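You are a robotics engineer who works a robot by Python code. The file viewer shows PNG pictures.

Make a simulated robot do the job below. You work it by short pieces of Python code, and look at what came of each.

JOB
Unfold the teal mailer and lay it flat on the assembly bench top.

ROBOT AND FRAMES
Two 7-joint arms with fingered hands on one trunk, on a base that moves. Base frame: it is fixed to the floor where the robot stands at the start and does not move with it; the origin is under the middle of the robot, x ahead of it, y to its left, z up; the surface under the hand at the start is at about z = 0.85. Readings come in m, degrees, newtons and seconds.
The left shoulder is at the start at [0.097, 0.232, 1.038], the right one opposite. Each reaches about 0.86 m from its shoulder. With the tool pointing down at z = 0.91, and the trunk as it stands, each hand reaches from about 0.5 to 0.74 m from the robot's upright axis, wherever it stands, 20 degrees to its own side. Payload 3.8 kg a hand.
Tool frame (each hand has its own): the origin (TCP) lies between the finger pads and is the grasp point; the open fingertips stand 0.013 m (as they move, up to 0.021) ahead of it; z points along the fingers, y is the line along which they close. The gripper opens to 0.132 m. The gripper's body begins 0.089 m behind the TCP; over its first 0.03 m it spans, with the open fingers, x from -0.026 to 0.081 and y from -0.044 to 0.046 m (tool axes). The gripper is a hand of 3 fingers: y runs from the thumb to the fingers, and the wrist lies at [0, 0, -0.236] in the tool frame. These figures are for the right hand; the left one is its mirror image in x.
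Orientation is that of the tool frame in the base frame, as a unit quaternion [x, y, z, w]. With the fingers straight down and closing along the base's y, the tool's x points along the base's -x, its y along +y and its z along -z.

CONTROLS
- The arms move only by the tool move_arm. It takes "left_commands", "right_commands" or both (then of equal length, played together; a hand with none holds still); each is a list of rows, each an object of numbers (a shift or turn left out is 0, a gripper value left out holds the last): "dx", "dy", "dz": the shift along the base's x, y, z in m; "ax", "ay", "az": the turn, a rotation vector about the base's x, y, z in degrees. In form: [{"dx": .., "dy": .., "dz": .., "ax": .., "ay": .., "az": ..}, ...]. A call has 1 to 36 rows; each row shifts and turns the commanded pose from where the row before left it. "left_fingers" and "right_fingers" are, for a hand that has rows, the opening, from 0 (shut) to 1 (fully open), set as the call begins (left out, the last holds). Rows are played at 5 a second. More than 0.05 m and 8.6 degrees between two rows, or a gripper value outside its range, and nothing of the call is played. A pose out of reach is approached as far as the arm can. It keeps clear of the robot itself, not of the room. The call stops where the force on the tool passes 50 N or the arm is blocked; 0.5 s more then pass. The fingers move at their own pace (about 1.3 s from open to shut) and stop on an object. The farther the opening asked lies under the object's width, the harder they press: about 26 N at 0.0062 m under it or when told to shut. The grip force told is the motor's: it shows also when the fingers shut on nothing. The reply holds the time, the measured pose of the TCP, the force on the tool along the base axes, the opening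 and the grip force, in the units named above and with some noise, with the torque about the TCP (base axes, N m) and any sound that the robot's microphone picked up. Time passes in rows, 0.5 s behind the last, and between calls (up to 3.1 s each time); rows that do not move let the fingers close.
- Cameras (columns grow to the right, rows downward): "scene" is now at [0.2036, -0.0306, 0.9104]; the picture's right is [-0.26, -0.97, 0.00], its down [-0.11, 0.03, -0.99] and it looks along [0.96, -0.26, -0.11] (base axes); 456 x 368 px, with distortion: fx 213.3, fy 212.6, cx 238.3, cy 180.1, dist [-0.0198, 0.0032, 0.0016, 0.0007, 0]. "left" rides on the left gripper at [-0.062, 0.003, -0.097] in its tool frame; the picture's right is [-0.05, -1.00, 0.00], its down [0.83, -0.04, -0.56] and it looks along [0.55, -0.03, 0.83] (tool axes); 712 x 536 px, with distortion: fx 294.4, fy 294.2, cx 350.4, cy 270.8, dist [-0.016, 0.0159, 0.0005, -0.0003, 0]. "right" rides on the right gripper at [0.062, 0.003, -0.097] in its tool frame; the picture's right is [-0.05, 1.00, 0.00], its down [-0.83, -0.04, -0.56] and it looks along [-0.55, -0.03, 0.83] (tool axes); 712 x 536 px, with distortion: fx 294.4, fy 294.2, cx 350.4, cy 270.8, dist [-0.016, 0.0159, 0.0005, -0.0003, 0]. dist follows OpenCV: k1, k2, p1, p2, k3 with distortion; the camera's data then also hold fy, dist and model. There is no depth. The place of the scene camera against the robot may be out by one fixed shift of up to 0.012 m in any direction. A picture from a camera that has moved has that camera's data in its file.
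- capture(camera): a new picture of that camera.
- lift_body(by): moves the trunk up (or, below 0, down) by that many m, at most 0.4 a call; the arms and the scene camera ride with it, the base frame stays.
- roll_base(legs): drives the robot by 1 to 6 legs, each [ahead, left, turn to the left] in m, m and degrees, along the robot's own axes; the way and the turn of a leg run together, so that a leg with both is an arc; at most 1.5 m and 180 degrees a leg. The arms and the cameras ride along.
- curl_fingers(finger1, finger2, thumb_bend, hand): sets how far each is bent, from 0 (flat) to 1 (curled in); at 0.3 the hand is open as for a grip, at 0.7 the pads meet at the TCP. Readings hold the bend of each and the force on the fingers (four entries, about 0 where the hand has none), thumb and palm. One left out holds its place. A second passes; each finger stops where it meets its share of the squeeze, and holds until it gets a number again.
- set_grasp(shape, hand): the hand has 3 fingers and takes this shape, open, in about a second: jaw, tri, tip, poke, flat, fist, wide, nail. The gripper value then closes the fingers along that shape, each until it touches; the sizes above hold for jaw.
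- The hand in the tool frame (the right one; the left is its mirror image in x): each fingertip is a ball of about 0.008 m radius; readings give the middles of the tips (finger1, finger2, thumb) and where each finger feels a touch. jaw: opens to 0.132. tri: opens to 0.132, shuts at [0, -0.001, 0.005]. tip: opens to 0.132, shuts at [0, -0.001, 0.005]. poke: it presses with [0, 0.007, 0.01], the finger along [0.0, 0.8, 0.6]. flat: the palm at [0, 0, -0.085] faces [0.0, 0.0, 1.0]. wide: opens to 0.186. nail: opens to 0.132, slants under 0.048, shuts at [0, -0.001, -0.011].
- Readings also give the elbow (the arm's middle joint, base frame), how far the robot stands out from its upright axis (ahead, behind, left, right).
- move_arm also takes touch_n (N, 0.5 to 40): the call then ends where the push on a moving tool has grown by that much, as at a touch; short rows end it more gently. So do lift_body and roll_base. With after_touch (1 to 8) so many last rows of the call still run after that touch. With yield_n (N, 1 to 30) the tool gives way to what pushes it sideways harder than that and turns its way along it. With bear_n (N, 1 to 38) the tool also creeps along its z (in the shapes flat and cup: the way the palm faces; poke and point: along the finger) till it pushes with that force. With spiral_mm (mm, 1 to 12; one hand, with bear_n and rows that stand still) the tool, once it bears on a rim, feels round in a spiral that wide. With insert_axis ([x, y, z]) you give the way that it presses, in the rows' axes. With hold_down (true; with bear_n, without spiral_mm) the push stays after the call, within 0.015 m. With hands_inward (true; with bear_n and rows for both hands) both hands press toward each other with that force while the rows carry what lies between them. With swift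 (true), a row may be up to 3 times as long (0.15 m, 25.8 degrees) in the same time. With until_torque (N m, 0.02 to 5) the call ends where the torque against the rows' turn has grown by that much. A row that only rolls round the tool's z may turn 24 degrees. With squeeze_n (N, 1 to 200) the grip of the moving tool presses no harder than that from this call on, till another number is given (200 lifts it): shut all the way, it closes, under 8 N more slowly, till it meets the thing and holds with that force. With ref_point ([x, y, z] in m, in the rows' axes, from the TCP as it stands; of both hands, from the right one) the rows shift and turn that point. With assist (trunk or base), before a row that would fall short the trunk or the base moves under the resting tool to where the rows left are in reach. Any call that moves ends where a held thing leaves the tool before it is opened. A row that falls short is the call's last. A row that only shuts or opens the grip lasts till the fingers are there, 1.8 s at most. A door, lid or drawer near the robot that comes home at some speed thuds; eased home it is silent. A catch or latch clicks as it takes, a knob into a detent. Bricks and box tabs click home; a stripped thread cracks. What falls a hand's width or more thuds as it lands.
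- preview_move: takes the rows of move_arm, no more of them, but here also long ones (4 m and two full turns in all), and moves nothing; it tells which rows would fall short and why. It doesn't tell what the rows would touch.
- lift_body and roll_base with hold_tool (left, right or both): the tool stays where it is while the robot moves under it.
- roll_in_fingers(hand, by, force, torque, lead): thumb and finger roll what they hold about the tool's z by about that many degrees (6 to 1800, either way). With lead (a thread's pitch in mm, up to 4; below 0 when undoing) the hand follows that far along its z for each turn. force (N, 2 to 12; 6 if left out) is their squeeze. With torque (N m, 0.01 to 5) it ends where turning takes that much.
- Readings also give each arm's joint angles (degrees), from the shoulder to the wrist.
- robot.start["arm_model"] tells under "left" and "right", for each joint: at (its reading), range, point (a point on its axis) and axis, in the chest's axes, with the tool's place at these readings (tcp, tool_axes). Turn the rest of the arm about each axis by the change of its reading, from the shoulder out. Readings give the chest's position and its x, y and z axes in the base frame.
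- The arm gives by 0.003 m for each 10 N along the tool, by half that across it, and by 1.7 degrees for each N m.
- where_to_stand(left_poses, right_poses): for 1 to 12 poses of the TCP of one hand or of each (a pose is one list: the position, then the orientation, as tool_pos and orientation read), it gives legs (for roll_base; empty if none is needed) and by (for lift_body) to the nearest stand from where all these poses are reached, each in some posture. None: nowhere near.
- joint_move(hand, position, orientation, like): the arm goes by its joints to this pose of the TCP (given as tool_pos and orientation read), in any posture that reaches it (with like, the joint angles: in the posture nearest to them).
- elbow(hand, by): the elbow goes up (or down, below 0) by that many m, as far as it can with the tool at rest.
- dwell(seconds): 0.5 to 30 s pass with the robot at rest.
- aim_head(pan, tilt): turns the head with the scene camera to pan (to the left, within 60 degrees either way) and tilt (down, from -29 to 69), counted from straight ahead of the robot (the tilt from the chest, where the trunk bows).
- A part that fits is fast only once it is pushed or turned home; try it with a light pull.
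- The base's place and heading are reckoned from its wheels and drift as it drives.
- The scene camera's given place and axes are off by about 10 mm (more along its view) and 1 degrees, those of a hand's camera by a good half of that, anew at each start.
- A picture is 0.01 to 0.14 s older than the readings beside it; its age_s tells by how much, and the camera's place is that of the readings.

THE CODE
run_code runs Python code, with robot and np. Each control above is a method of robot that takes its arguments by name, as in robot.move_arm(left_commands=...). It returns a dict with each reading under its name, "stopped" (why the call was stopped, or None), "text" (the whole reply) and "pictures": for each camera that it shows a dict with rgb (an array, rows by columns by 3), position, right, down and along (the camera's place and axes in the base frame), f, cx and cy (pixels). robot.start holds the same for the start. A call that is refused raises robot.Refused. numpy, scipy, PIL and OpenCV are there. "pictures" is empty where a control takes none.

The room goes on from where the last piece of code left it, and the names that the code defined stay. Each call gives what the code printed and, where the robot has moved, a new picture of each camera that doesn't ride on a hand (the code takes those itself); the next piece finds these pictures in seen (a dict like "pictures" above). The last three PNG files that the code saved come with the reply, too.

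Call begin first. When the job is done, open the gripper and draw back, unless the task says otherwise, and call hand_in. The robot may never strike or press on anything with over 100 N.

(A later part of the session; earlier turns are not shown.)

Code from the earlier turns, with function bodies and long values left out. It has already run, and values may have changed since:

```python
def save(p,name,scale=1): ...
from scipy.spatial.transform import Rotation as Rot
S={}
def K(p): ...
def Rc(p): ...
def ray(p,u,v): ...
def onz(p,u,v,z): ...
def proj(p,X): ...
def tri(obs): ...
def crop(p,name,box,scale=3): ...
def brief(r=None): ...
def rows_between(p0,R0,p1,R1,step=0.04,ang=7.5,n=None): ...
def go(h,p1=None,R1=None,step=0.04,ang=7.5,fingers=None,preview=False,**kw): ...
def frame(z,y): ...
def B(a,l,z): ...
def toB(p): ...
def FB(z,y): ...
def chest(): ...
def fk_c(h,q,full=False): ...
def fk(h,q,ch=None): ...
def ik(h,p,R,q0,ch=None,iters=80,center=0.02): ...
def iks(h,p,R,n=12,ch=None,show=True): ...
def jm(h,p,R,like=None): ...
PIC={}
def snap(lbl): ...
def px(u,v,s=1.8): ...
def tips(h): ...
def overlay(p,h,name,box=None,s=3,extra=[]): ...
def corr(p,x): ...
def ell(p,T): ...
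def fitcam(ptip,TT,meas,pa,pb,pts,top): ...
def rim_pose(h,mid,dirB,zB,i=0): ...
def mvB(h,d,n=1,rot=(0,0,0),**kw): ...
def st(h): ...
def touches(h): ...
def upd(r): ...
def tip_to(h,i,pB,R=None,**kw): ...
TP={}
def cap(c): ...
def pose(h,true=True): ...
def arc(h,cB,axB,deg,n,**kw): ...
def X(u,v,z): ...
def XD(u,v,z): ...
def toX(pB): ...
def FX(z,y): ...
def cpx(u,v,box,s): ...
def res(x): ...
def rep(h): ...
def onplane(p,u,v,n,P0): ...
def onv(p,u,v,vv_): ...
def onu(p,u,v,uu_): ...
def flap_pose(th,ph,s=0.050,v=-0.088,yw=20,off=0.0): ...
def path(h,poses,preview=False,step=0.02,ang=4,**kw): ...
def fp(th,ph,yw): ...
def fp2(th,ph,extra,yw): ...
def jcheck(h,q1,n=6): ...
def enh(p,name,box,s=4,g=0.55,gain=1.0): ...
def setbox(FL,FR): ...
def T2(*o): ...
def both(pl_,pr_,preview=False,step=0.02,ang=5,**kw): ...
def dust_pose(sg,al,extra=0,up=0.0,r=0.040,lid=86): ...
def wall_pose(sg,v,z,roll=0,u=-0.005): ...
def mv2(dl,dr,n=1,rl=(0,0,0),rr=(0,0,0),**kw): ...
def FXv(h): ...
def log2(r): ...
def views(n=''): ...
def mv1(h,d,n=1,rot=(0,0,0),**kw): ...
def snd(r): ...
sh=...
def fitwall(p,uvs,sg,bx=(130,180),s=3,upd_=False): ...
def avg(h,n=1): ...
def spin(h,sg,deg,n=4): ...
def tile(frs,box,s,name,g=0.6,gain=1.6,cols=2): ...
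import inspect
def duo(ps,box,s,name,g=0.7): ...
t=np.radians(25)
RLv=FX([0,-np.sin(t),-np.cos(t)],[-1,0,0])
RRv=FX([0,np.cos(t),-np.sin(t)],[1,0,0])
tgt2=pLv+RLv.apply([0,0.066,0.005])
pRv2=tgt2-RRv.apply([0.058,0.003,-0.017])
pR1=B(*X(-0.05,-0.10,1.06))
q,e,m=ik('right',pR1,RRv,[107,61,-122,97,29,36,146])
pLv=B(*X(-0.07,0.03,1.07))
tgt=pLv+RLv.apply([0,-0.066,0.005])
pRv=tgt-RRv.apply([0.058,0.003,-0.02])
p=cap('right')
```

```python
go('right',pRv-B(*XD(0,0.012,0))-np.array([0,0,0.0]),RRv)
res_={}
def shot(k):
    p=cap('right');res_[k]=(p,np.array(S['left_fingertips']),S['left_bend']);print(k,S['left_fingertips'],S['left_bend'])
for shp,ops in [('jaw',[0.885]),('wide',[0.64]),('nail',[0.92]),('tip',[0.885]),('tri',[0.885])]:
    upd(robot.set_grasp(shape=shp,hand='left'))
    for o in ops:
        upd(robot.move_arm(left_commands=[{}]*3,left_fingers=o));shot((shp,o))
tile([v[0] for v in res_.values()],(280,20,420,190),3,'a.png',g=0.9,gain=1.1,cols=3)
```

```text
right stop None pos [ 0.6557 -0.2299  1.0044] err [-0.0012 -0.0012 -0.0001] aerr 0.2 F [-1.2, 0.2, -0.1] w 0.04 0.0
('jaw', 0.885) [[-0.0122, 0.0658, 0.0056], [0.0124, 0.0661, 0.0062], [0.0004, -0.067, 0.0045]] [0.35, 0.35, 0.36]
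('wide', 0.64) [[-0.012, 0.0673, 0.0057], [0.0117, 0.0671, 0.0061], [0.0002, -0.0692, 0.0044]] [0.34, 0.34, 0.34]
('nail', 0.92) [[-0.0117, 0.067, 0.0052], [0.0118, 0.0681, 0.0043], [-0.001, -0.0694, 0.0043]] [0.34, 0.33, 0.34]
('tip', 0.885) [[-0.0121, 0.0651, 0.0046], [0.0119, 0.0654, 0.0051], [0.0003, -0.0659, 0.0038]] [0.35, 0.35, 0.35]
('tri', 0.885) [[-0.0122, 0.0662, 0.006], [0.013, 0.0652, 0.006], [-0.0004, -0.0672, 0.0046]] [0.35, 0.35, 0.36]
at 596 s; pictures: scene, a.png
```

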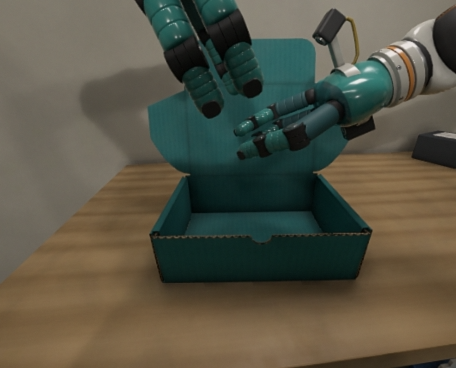

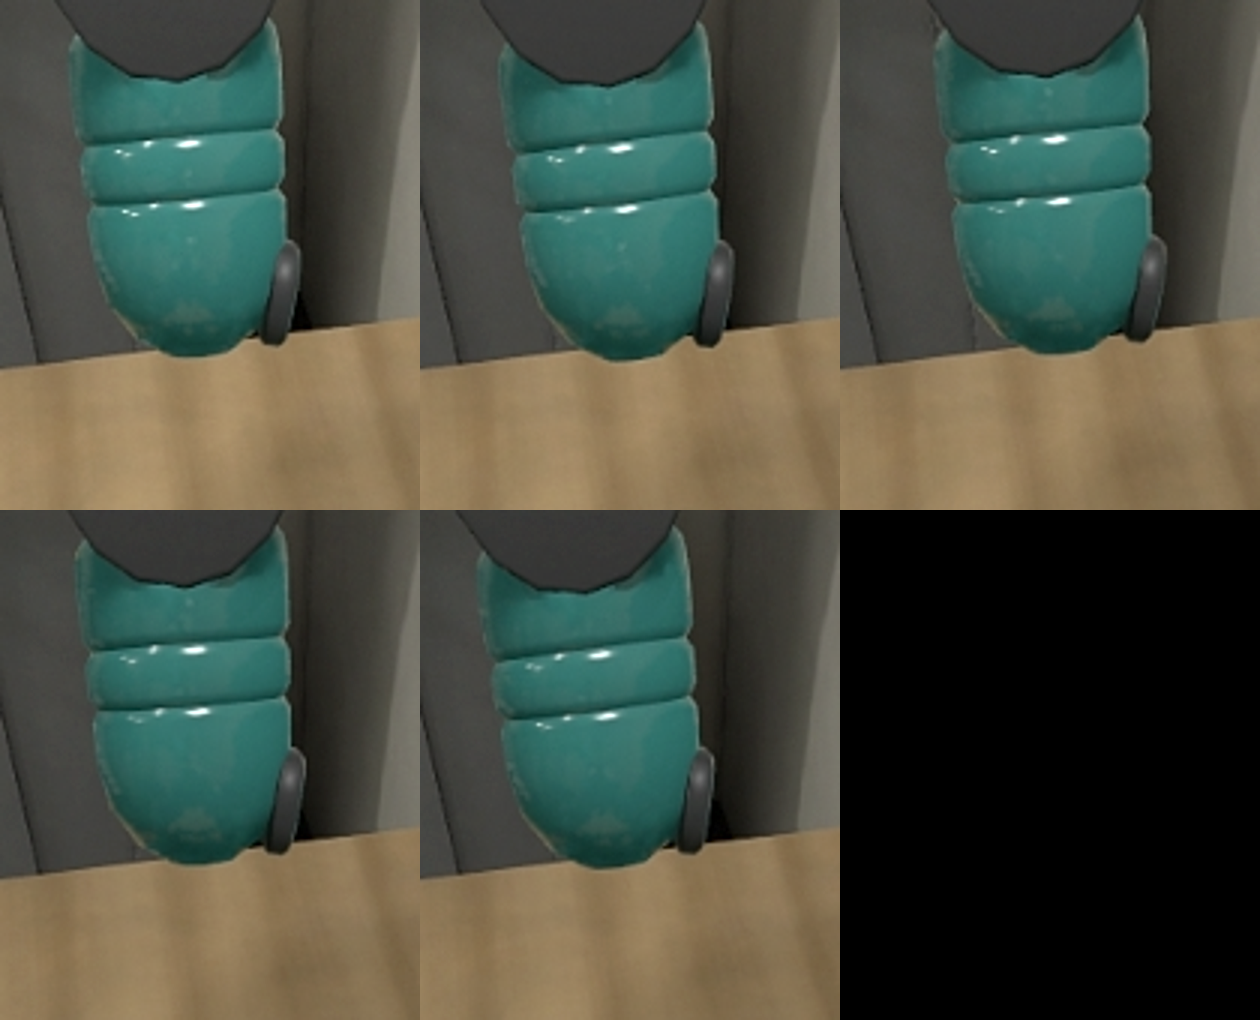

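```python
upd(robot.set_grasp(shape='jaw',hand='left'))
for k,v in robot.start['pictures'].items():
    print(k,v['position'],v['along'])
save(robot.start['pictures']['scene'],'a.png',2.5)
print(type(PIC), list(PIC.keys()) if isinstance(PIC,dict) else len(PIC))
import os;print(os.listdir('.'))
```

```text
scene [ 0.2036 -0.0306  0.9104] [ 0.9604 -0.2553 -0.1118]
right [ 0.3708 -0.4229  1.1725] [ 0.5546 -0.0294 -0.8316]
left [ 0.4984 -0.0535  1.1449] [-0.5537 -0.03   -0.8322]
<class 'dict'> ['a', 'b', 'l1', 'l2', 'r', 'in1', 'w1', 'w2']
['now.json', '.link', 'r.png', '.new', 'a.png', 'v0.png', '.mark', 'v1.png', 'c2.png', 's.png', '.shown', 'l.png', 'printed.txt', 'c1.png', 'left.png', 'pics', 'm.png', 'b.png', 'right.png']
at 597 s; pictures: scene, a.png
```

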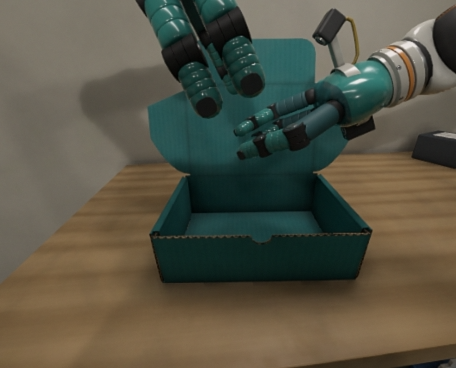

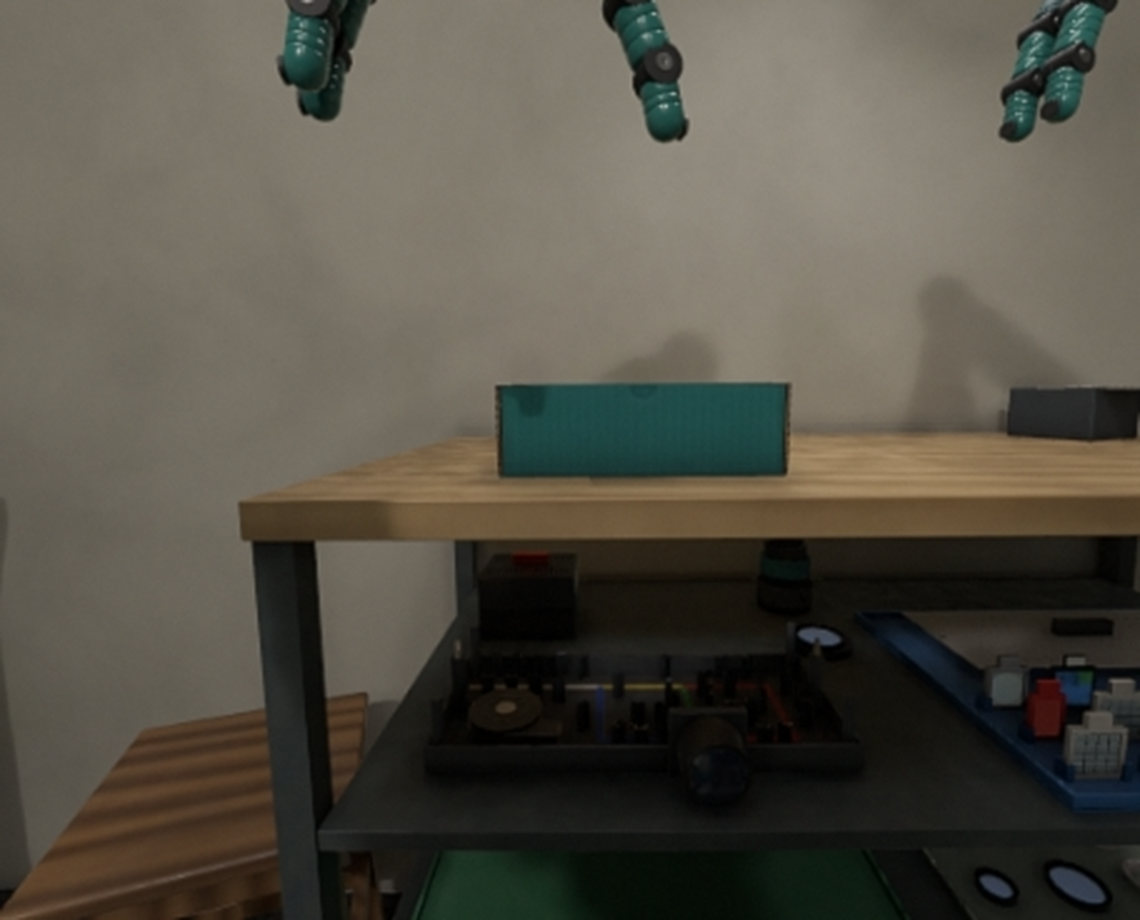

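```python
enh(robot.start['pictures']['right'],'a.png',(0,0,712,536),1.7,g=0.6,gain=1.2)
enh(robot.start['pictures']['left'],'b.png',(0,0,712,536),1.7,g=0.6,gain=1.2)
```

```text
at 597 s; pictures: a.png, b.png
```

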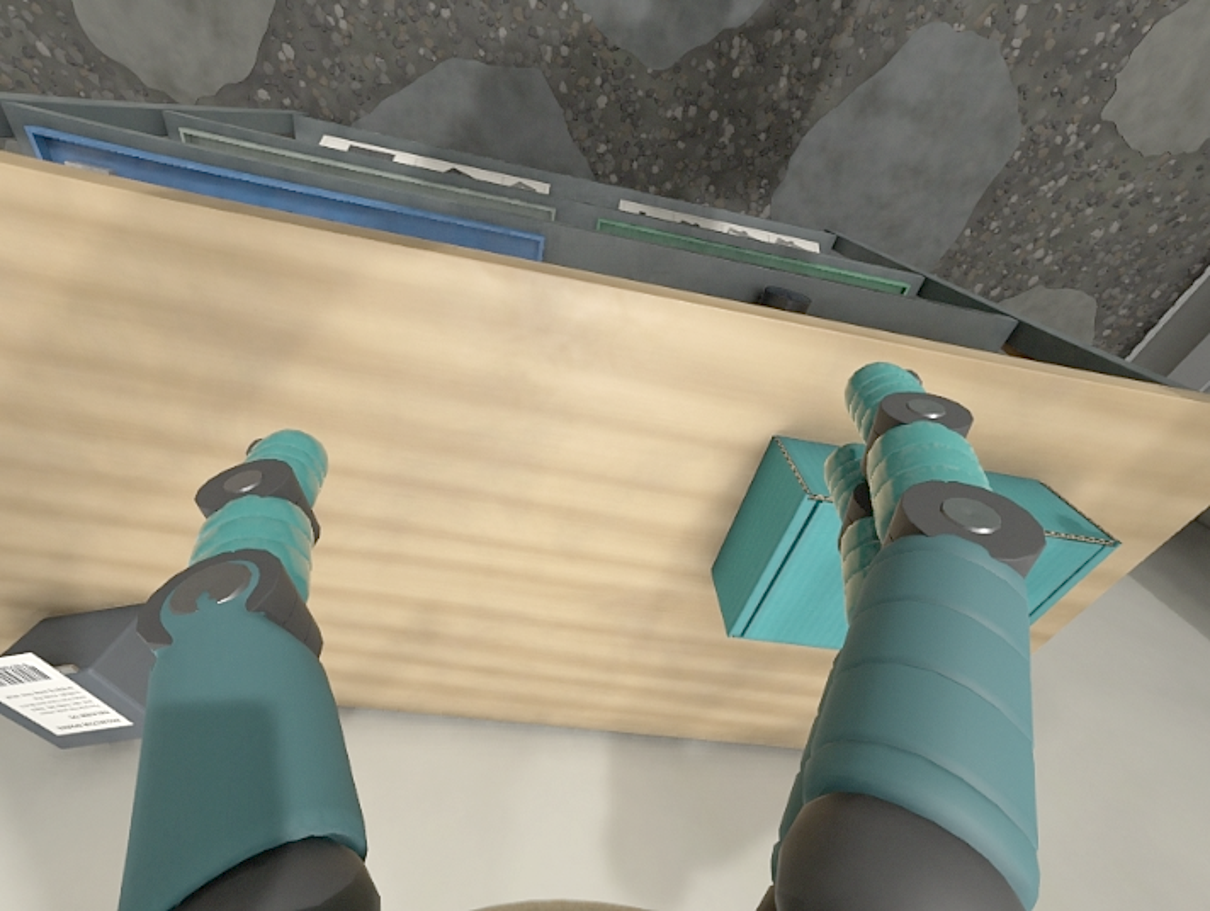

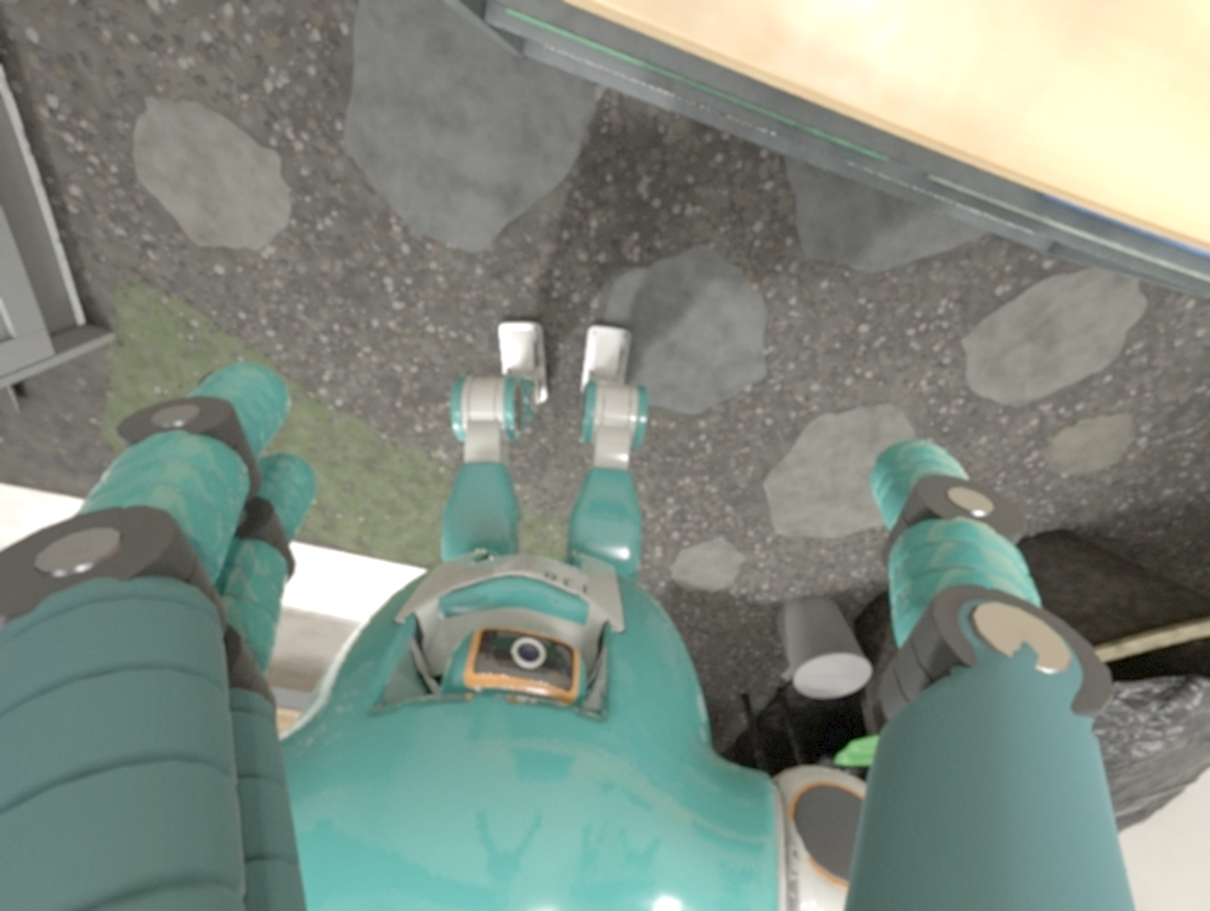

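```python
fr=[]
for pan,tilt in [(-45,55),(0,60),(-55,10),(55,20)]:
    upd(robot.aim_head(pan=pan,tilt=tilt));fr.append(cap('scene'))
tile(fr,(0,0,456,368),1.6,'a.png',g=0.6,gain=1.4)
upd(robot.aim_head(pan=-6,tilt=25))
```

```text
at 605 s; pictures: scene, a.png
```

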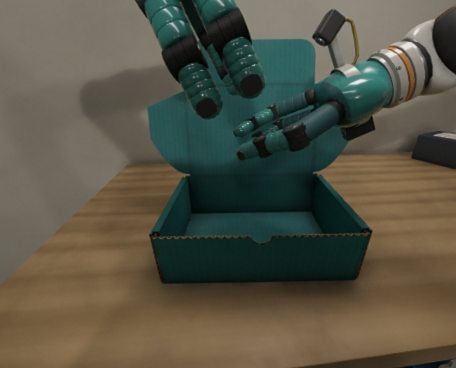

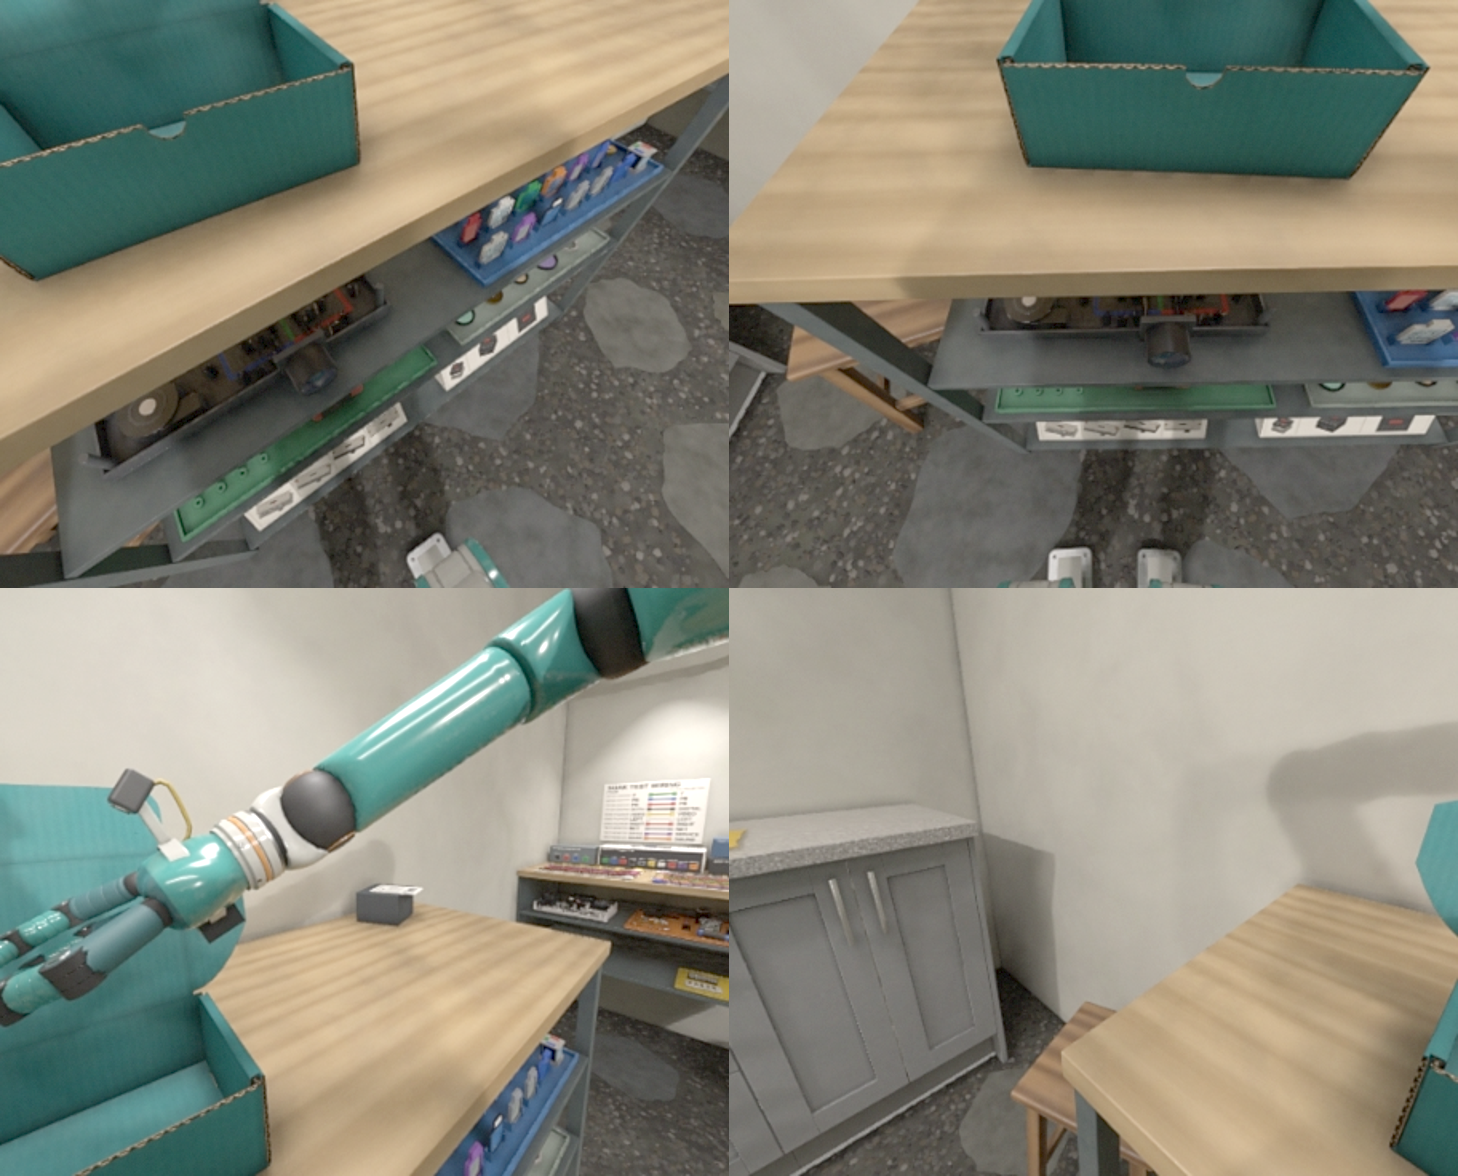

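```python
go('right',B(*X(-0.04,-0.24,1.02)),RRv)
R00=FB([0,0,-1],[1,0,0])
def Rfor(m,R0):
    m=np.array(m,float);m/=np.linalg.norm(m);d=R0.apply(m);ax=np.cross(d,[0,0,-1]);a=np.arctan2(np.linalg.norm(ax),-d[2])
    return (Rot.from_rotvec(ax/ (np.linalg.norm(ax)+1e-12)*a))*R0
r=upd(robot.move_arm(right_commands=[{}]*3,right_fingers=0.885))
r=upd(robot.curl_fingers(hand='right',finger1=0.9,finger2=0.9,thumb_bend=0.34))
print(S['right_fingertips'],S['right_bend'])
for m in [(-0.61,-0.35,0.71),(0,-0.66,0.75),(-0.5,0,0.87),(-0.75,-0.5,0.42)]:
    R=Rfor(m,R00);p=B(0.64,-0.33,0.875)-R.apply([0,-0.067,0.004])
    q,e,mg=ik('right',p,R,S['right_joint angles']);print(m,np.round(q),round(e,4),round(mg))
p=cap('right');save(p,'a.png',1.2)
```

```text
right stop None pos [ 0.541  -0.4532  1.0197] err [ 0.0002 -0.0011 -0.0003] aerr 0.1 F [0.0, 0.2, 0.2] w 0.04 0.1
[[0.0131, 0.0073, 0.0001], [-0.0114, 0.007, -0.0008], [-0.0003, -0.0712, 0.0043]] [0.72, 0.72, 0.36]
(-0.61, -0.35, 0.71) [  87.   92. -111.   98.  -17.   32.  149.] 0.0001 23
(0, -0.66, 0.75) [  22.    8.   22.  132. -163.  105.  171.] 0.0261 1
(-0.5, 0, 0.87) [ 101.   75. -126.   82.  -24.   51.  168.] 0.0001 4
(-0.75, -0.5, 0.42) [ 54.  94. -84.  95.  15.  40. 111.] 0.0 49
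at 610 s; pictures: scene, a.png
```

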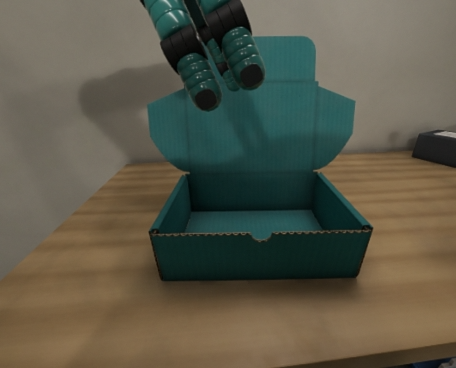

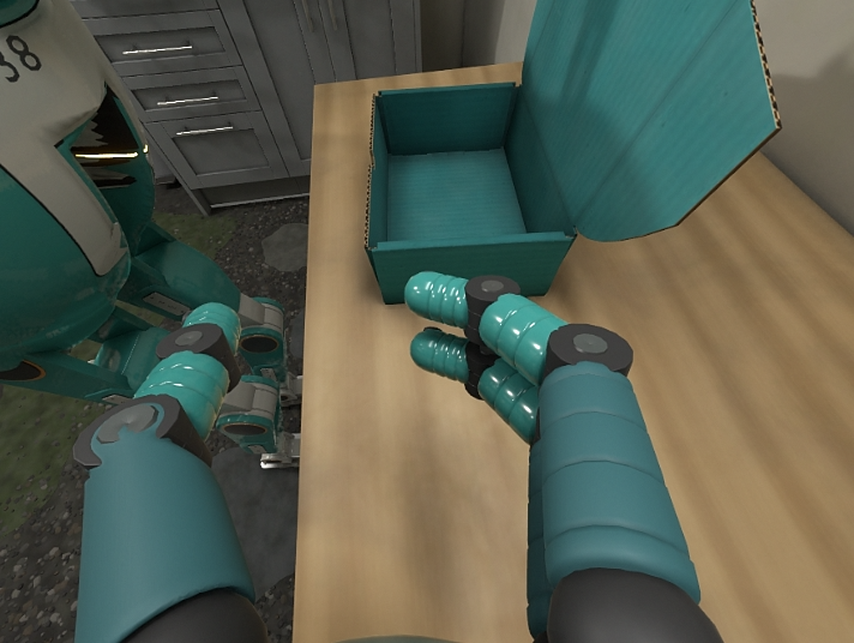

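```python
def probe(h,m,R0,aB=(0.64,-0.33),steps=4):
    R=Rfor(m,R0);T=np.array(S[h+'_fingertips'][2])
    go(h,B(*aB,0.885)-R.apply(T),R)
    Ts=[]
    for i in range(6): upd(robot.dwell(seconds=0.5)) if i==0 else upd(robot.capture(camera=h)); Ts.append(S[h+'_fingertips'][2])
    T=np.mean(Ts,0);print('m',m,'T',np.round(T,4),'sd',np.round(np.std(Ts,0),4))
    go(h,B(*aB,0.864)-R.apply(T),R)
    for k in range(14):
        r=upd(robot.move_arm(**{h+'_commands':[dict(dz=-0.001),{},{}]}))
        p,RR=pose(h);F=S[h+'_mean force'];t=S[h+'_touch'][2]
        print('  zc %.4f'%(p+RR.apply(T))[2],'Fz',F[2],'touch-T',None if (t is None or isinstance(t,str)) else np.round((np.array(t)-T)*1000,1),np.round((np.array(S[h+'_fingertips'][2])-T)*1000,1))
        if F[2]>9:break
    upd(robot.move_arm(**{h+'_commands':[dict(dz=0.015)]*2}))
probe('right',(-0.61,-0.35,0.71),R00)
```

```text
right stop None pos [ 0.5981 -0.5083  0.9125] err [ 0.0033  0.0006 -0.0007] aerr 0.5 F [0.0, 0.0, -0.8] w 0.0447 0.0
m (-0.61, -0.35, 0.71) T [-0.0001 -0.0695  0.0038] sd [0. 0. 0.]
right stop None pos [ 0.5918 -0.5077  0.8933] err [-0.0019  0.0005  0.0022] aerr 0.3 F [0.3, 0.1, 0.5] w 0.0449 0.1
Traceback (most recent call last):
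  File "code113", line 15, in <module>
    probe('right',(-0.61,-0.35,0.71),R00)
    ~~~~~^^^^^^^^^^^^^^^^^^^^^^^^^^^^^^^^
  File "code113", line 11, in probe
    p,RR=pose(h);F=S[h+'_mean force'];t=S[h+'_touch'][2]
                                        ~^^^^^^^^^^^^
KeyError: 'right_touch'
at 613 s; pictures: scene
```

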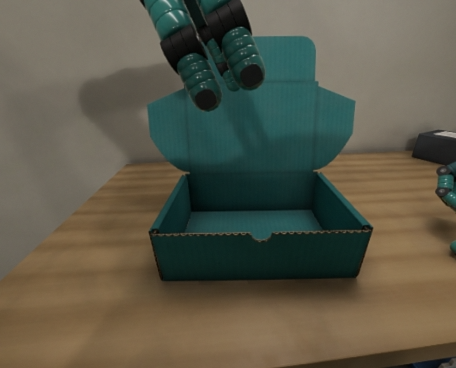

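```python
def meas(h,n=6):
    P=[];Q=[];Ts=[];Tc=[];F=[]
    for i in range(n):
        upd(robot.dwell(seconds=0.5));p,R=pose(h);P.append(p);Q.append(R.as_quat());Ts.append(S[h+'_fingertips']);F.append(S[h+'_mean force'])
        P.append(S[h+'_tool_pos'])
        t=S.get(h+'_touch') or [None]*3
        Tc.append([[np.nan]*3 if (x is None or isinstance(x,str)) else x for x in t])
    import warnings
    with warnings.catch_warnings():
        warnings.simplefilter('ignore');tc=np.nanmean(np.array(Tc,float),0)
    return np.mean(P,0),Rot.from_quat(Q).mean(),np.mean(Ts,0),tc,np.mean(F,0),np.std(P[::2],0),np.std(P[1::2],0)
def probe(h,m,R0,aB=(0.64,-0.33)):
    R=Rfor(m,R0);T=np.array(S[h+'_fingertips'][2])
    go(h,B(*aB,0.885)-R.apply(T),R)
    go(h,B(*aB,0.865)-R.apply(T),R)
    Fs=[]
    for k in range(16):
        r=upd(robot.move_arm(**{h+'_commands':[dict(dz=-0.001),{},{}]}))
        F=S[h+'_mean force'];Fs.append(F[2])
        if F[2]>5:break
    p,RR,T,tc,F,s1,s2=meas(h,8)
    print('m',np.round(RR.inv().apply([0,0,-1]),2),Fs,'\n  zc %.4f'%(p+RR.apply(T[2]))[2],'F',np.round(F,1),'touch-T',np.round((tc[2]-T[2])*1000,1),'T',np.round(T[2],4),np.round(s1,4),np.round(s2,4))
    upd(robot.move_arm(**{h+'_commands':[dict(dz=0.015)]*2}))
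probe('right',(-0.61,-0.35,0.71),R00)
probe('right',(-0.75,-0.5,0.42),R00)
probe('right',(-0.9,0,0.42),R00)
probe('right',(-0.6,0,0.8),R00)
```

```text
right stop None pos [ 0.5939 -0.5083  0.9116] err [ 0.0003 -0.0001 -0.0005] aerr 0.3 F [-0.2, -0.1, 0.9] w 0.0449 0.0
right stop None pos [ 0.594  -0.5063  0.8929] err [0.0004 0.0019 0.0008] aerr 0.6 F [0.1, -0.4, -0.4] w 0.0449 0.1
m [-0.62 -0.34  0.71] [-0.02, -0.08, -0.03, 1.16, 0.92, 2.25, 5.71] 
  zc 0.8621 F [ 0.2 -0.   3.7] touch-T [-5.  -5.3  9.2] T [-0.0002 -0.0635  0.0041] [0.0005 0.0008 0.0015] [0.0013 0.0005 0.0013]
right stop None pos [ 0.5811 -0.5168  0.9224] err [ 0.0003 -0.0007  0.0014] aerr 0.3 F [0.8, 0.8, 0.1] w 0.0441 0.0
right stop None pos [ 0.5806 -0.5146  0.9015] err [-0.0002  0.0015  0.0005] aerr 0.2 F [0.1, 0.2, -0.8] w 0.0439 0.2
m [-0.76 -0.5   0.43] [-0.12, -0.23, 0.52, 0.46, -0.3, -0.17, -0.26, 0.96, 0.34, 0.26, 0.04, 0.96, -0.09, 0.01, 0.1, -0.29] 
  zc 0.8601 F [ 0.1  0.1 -0.1] touch-T [nan nan nan] T [-0.0004 -0.0393  0.0097] [0. 0. 0.] [0. 0. 0.]
right stop None pos [ 0.5706 -0.4999  0.888 ] err [-0.0005  0.0001 -0.0014] aerr 0.5 F [0.2, 0.2, -0.2] w 0.0271 0.1
right stop None pos [ 0.5702 -0.4999  0.8693] err [-0.001  -0.     -0.0002] aerr 0.5 F [-0.3, -0.6, 0.0] w 0.0271 0.0
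m [-0.91  0.01  0.42] [0.0, -0.27, 0.2, -0.09, 0.02, 2.43, 3.15, 5.44] 
  zc 0.8603 F [-1.8  0.3  5.2] touch-T [-4.9 -0.5 11.7] T [-0.0001 -0.0312  0.0086] [0. 0. 0.] [0. 0. 0.]
right stop None pos [ 0.5639 -0.4918  0.8926] err [0.0025 0.0018 0.0008] aerr 0.5 F [-0.8, -0.1, -0.7] w 0.0235 0.1
right stop None pos [ 0.5594 -0.4944  0.8702] err [-0.0019 -0.0008 -0.0016] aerr 0.2 F [0.9, 0.1, -0.2] w 0.0235 0.2
m [-0.6   0.01  0.8 ] [0.12, 0.25, 3.48, 5.14] 
  zc 0.8621 F [-0.7 -0.5  4.8] touch-T [-4.9 -1.7 11.4] T [-0.0001 -0.0282  0.0084] [0. 0. 0.] [0. 0. 0.]
at 668 s; pictures: scene
```

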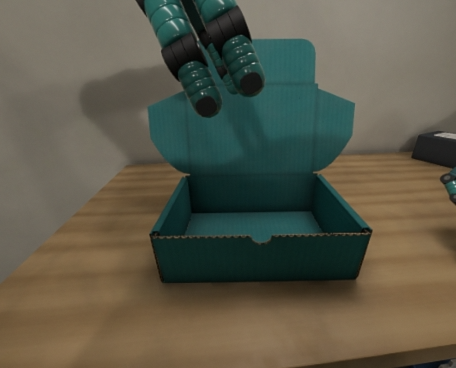

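```python
upd(robot.move_arm(right_commands=[dict(dz=0.04)]*3))
upd(robot.set_grasp(shape='jaw',hand='right'))
print(S['right_fingertips'],S['right_joint angles'])
go('left',B(*X(-0.04,0.09,1.05)),RLv)
RH=FX([0,0,-1],[0,1,0]);pH=B(*X(-0.02,-0.19,1.02))
q,e,m=ik('right',pH,RH,[104,62,-94,103,-77,75,153]);print(q,e,m);jcheck('right',q)
```

```text
[[0.0126, 0.0709, 0.006], [-0.0116, 0.0722, 0.0056], [0.0002, -0.0738, 0.0053]] [121.6, 87.7, -134.4, 90.4, -22.4, 63.7, 171.9]
left stop None pos [ 0.6511 -0.1425  1.0515] err [-0.0022 -0.0007  0.0015] aerr 0.4 F [0.1, -0.3, -0.6] w 0.1317 0.0
[108.4977  76.1862 -95.3247 109.2108 -72.8637  78.531  146.7679] 5.61873311668578e-05 25.23207790995417
  0.0 tcp [-0.006 -0.271  1.016] wrist [ 0.007 -0.413  1.205]
  0.2 tcp [-0.023 -0.248  1.012] wrist [ 0.013 -0.364  1.214]
  0.4 tcp [-0.034 -0.231  1.008] wrist [ 0.014 -0.316  1.224]
  0.6 tcp [-0.036 -0.218  1.008] wrist [ 0.008 -0.27   1.234]
  0.8 tcp [-0.032 -0.205  1.011] wrist [-0.004 -0.228  1.245]
  1.0 tcp [-0.02 -0.19  1.02] wrist [-0.02  -0.19   1.256]
at 671 s; pictures: scene
```

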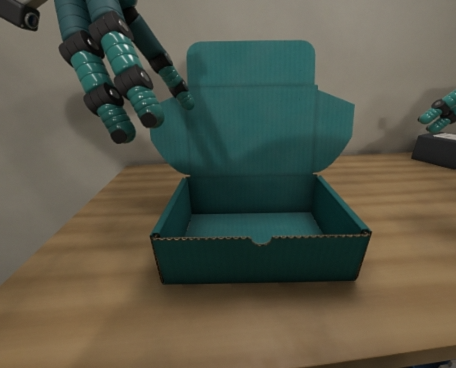

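```python
jm('right',pH,RH,q)
upd(robot.move_arm(left_commands=[{}]*3,right_commands=[{}]*3,left_fingers=0.78,right_fingers=0.9))
t=np.radians(52)
def lp(u,v,z,t=52):
    t=np.radians(t);return rim_pose('left',X(u,v,z),XD(-1,0,0),XD(0,-np.sin(t),-np.cos(t)),i=1)
S['left_fingertips']=[[-0.012,0.06,0.005],[0.012,0.06,0.005],[0,-0.061,0.004]]
path('left',[lp(-0.01,-0.02,1.0,40),lp(0,-0.06,0.94,50)])
pl=cap('left');pr=cap('right')
def boxlines():
    Ls=[]
    for sg in(1,-1):
        Ls.append([B(*X(u,sg*0.107,z)) for u,z in[(-0.06975,0.8522),(-0.06975,0.925),(0.06975,0.925),(0.06975,0.8522),(-0.06975,0.8522)]])
        Ls.append([B(*X(u,sg*0.117,z)) for u,z in[(-0.0755,0.925),(0.0755,0.925)]])
    return Ls
def dense(Ls): return [np.concatenate([np.linspace(L[i],L[i+1],12) for i in range(len(L)-1)]) for L in Ls]
overlay(pl,None,'l.png',s=1.6,extra=dense(boxlines()[2:]));overlay(pr,None,'r.png',s=1.6,extra=dense(boxlines()))
```

```text
right jm stop None posB [ 0.6605 -0.2514  1.0199] err [-0.0016  0.0011 -0.0001] aerr 0.3 J [108.9, 76.5, -94.5, 109.8, -72.9, 79.3, 147.3]
  err [ 0.0024 -0.001  -0.001 ] aerr 0.2 [77.7, 33.5, -67.7, 84.5, -71.8, 47.4, 40.2]
left stop None B [ 0.6971 -0.1184  0.9373] F [ 0.4  0.4 -0.5] ff [0.0, 0.1, 0.0, 0.1, 0.0, 0.1] w 0.1002 {}
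at 677 s; pictures: scene, l.png, r.png
```

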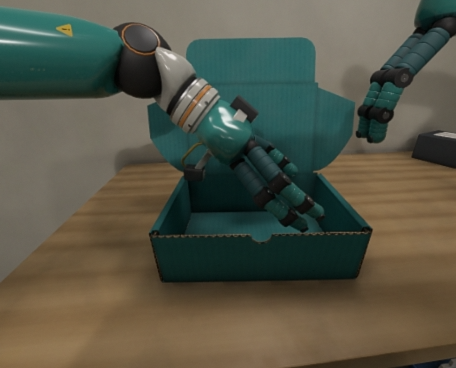

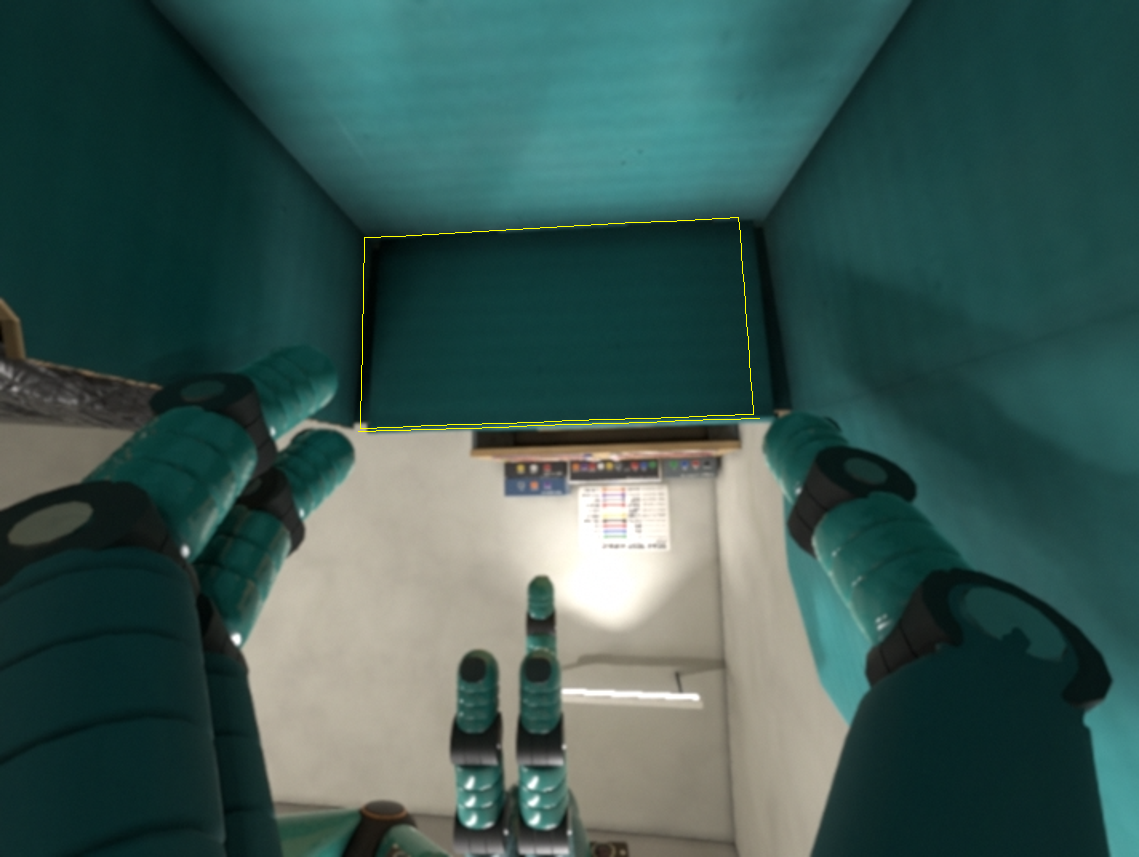

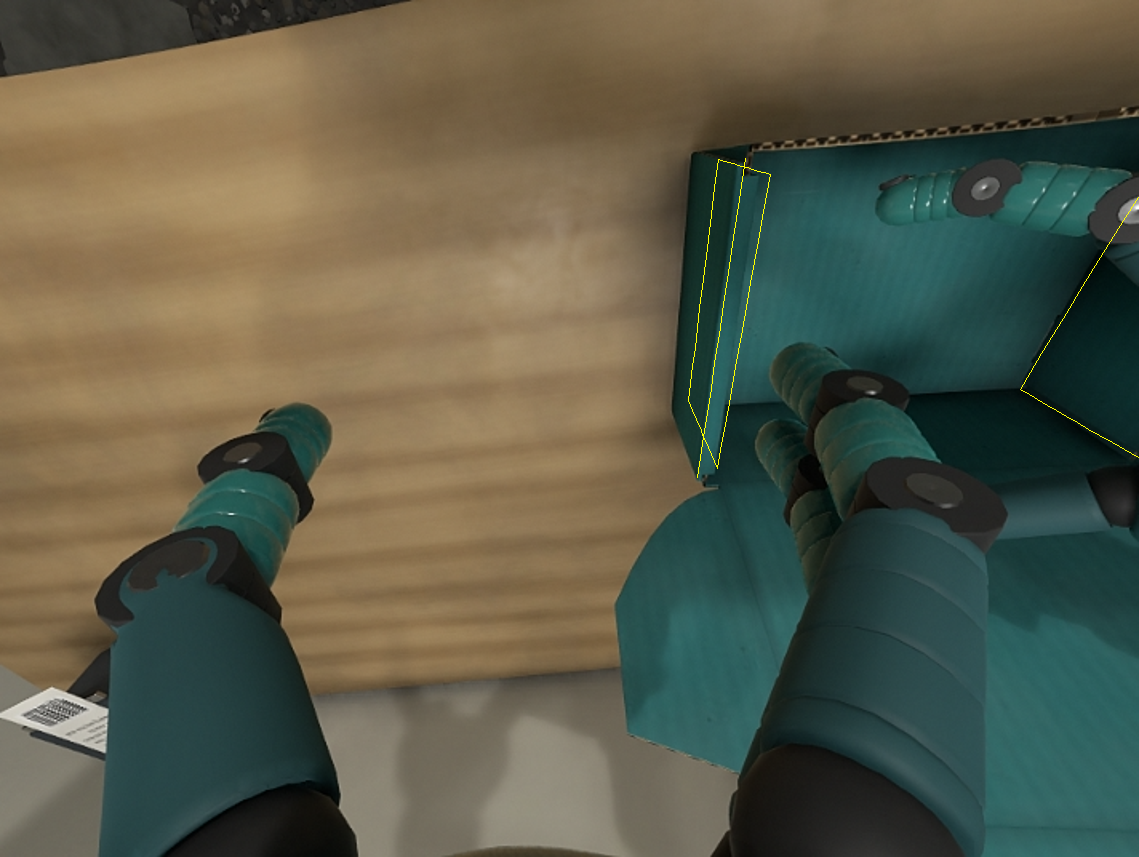

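```python
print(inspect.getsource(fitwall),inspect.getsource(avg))
path('left',[lp(0.004,-0.075,0.895,52)])
pl=avg('left') if len(inspect.signature(avg).parameters)>=1 else cap('left')
enh(pl,'l.png',(130,90,560,330),3,g=0.5,gain=2.5)
```

```text
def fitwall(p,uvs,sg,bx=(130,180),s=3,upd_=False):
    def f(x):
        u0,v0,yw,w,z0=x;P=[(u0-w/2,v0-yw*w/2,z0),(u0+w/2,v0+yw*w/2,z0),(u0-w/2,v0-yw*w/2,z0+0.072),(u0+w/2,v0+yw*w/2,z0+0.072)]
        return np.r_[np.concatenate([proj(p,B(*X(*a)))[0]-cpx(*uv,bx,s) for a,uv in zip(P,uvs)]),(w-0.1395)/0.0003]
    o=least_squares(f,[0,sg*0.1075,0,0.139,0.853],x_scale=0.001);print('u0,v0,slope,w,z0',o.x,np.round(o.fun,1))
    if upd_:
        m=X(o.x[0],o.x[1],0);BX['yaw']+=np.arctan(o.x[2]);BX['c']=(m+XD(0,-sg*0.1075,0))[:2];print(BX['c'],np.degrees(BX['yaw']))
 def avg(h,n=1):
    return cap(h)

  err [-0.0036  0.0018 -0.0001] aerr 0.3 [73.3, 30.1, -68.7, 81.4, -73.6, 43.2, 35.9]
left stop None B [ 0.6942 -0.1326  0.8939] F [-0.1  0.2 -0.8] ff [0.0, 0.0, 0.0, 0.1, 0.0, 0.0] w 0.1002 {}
at 678 s; pictures: scene, l.png
```

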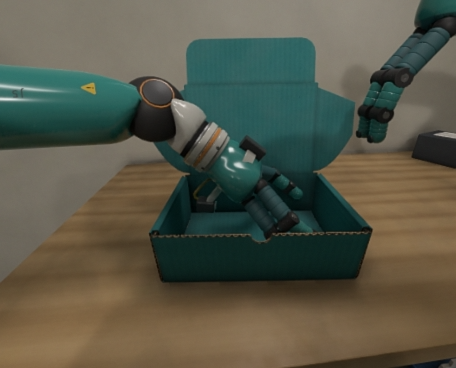

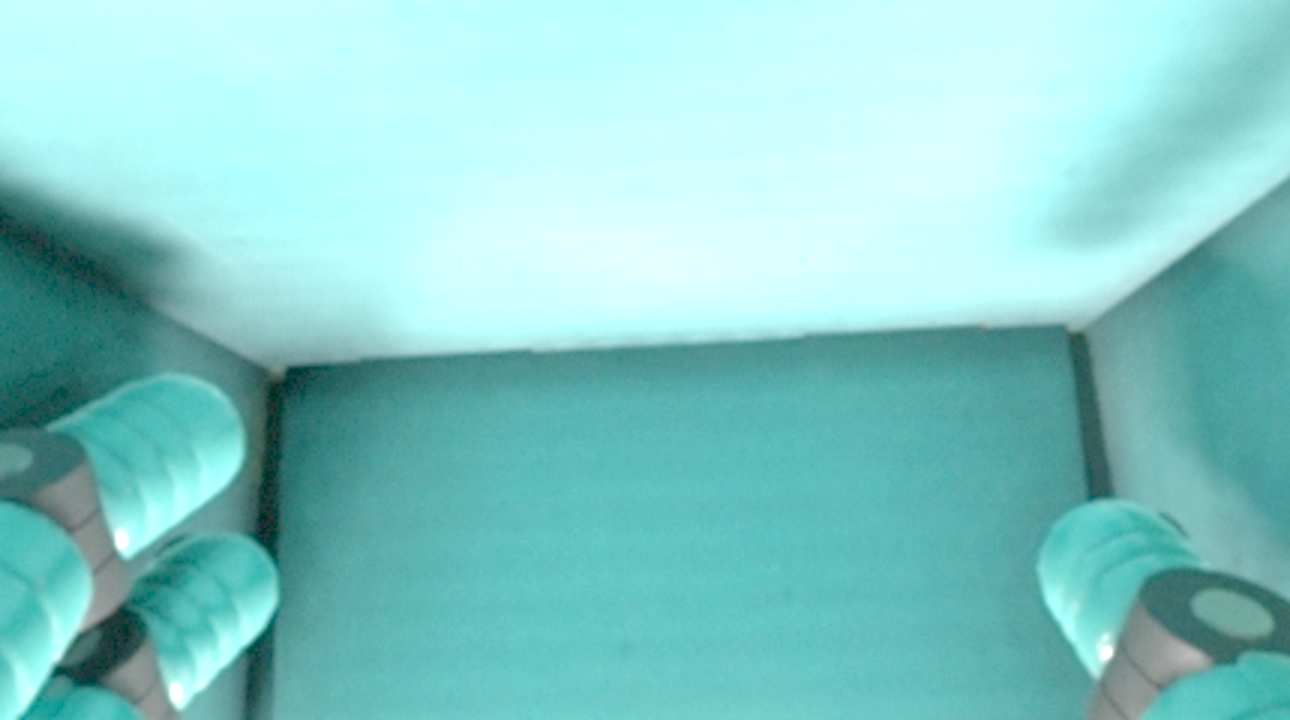

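```python
pl=cap('left');TPL=(TP['left'][0].copy(),TP['left'][1])
enh(pl,'l.png',(130,180,560,400),3,g=0.6,gain=1.6)
```

```text
at 678 s; pictures: l.png
```

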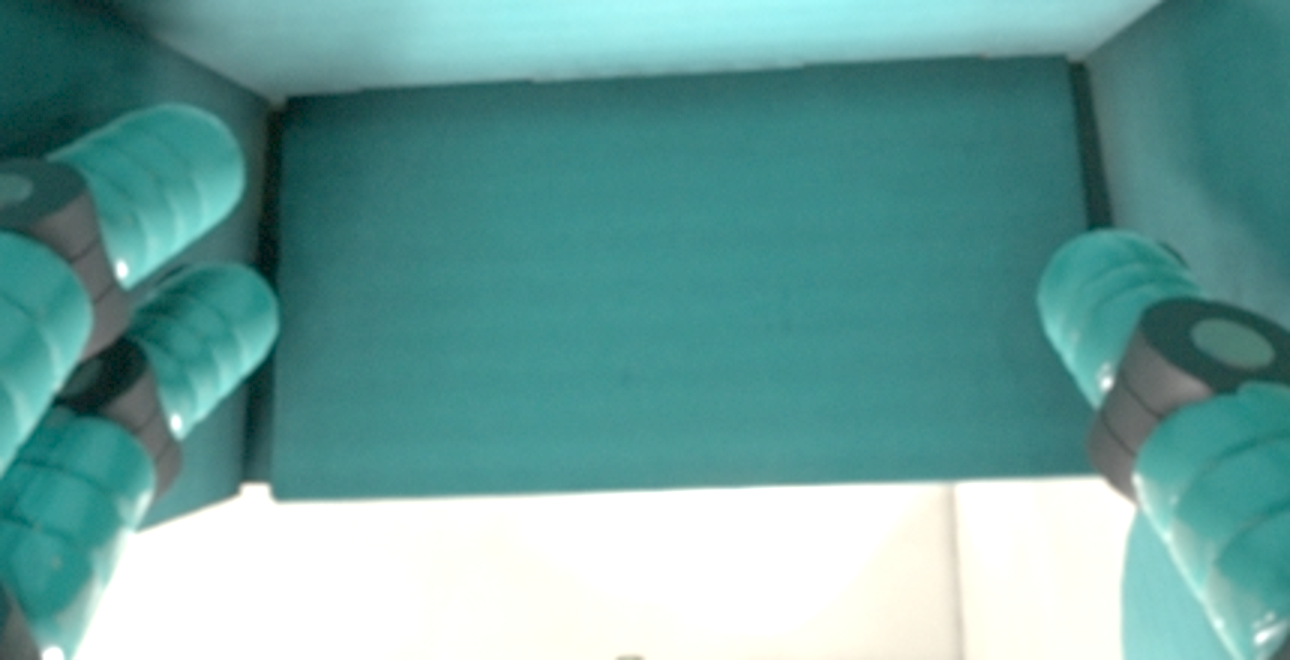

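```python
fitwall(pl,[(287,98),(1067,56),(270,499),(1118,476)],-1,upd_=True)
def gofrom(h,cur,tgt,step=0.02,ang=5,**kw):
    rows=rows_between(cur[0],cur[1],tgt[0],tgt[1],step,ang)
    r=upd(robot.move_arm(**{h+'_commands':rows+[{}]*2},**kw));print(h,r['stopped'],FXv(h));return r
TN=[[-0.012,0.0655,0.005],[0.012,0.0655,0.005],[0,-0.0665,0.004]]
def lp(u,v,z,t=52):
    old=S['left_fingertips'];S['left_fingertips']=TN
    t=np.radians(t);o=rim_pose('left',X(u,v,z),XD(-1,0,0),XD(0,-np.sin(t),-np.cos(t)),i=1);S['left_fingertips']=old;return o
gofrom('left',TPL,lp(0,-0.088,0.8825,52))
rep('left')
a=np.radians(3);RH=FX([0,-np.sin(a),-np.cos(a)],[0,1,0])
Tf=np.array([0,0.0675,0.005])
go('right',B(*X(0,-0.071,0.95))-RH.apply(Tf),RH)
go('right',B(*X(0,-0.071,0.872))-RH.apply(Tf),RH,touch_n=3)
rep('right')
pl=cap('left');pr=cap('right');enh(pl,'l.png',(130,180,560,400),3,g=0.6,gain=1.6);save(pr,'r.png',1.6)
```

```text
u0,v0,slope,w,z0 [ 0.004  -0.1057  0.0083  0.1397  0.8531] [-3.  -0.3  2.1 -1.9  4.   2.3 -3.  -0.2  0.6]
[ 0.7028 -0.0632] -4.748829295743517
left None [ 0.2 -0.1  0.1]
  tips [[-0.0572, -0.075, 0.8662], [-0.059, -0.0898, 0.8854], [0.0607, -0.0895, 0.8836]] touch []
right stop None pos [ 0.6202 -0.3679  0.9585] err [ 0.0025  0.0018 -0.0001] aerr 0.3 F [-0.1, -1.0, 0.2] w 0.1173 0.1
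right stop None pos [ 0.615  -0.3728  0.8826] err [-0.0028 -0.0032  0.002 ] aerr 0.2 F [0.2, -0.4, -0.5] w 0.1173 0.1
  tips [[-0.013, -0.0763, 0.8739], [0.0104, -0.0749, 0.8742], [-0.0021, -0.2106, 0.8826]] touch []
at 683 s; pictures: scene, l.png, r.png
```

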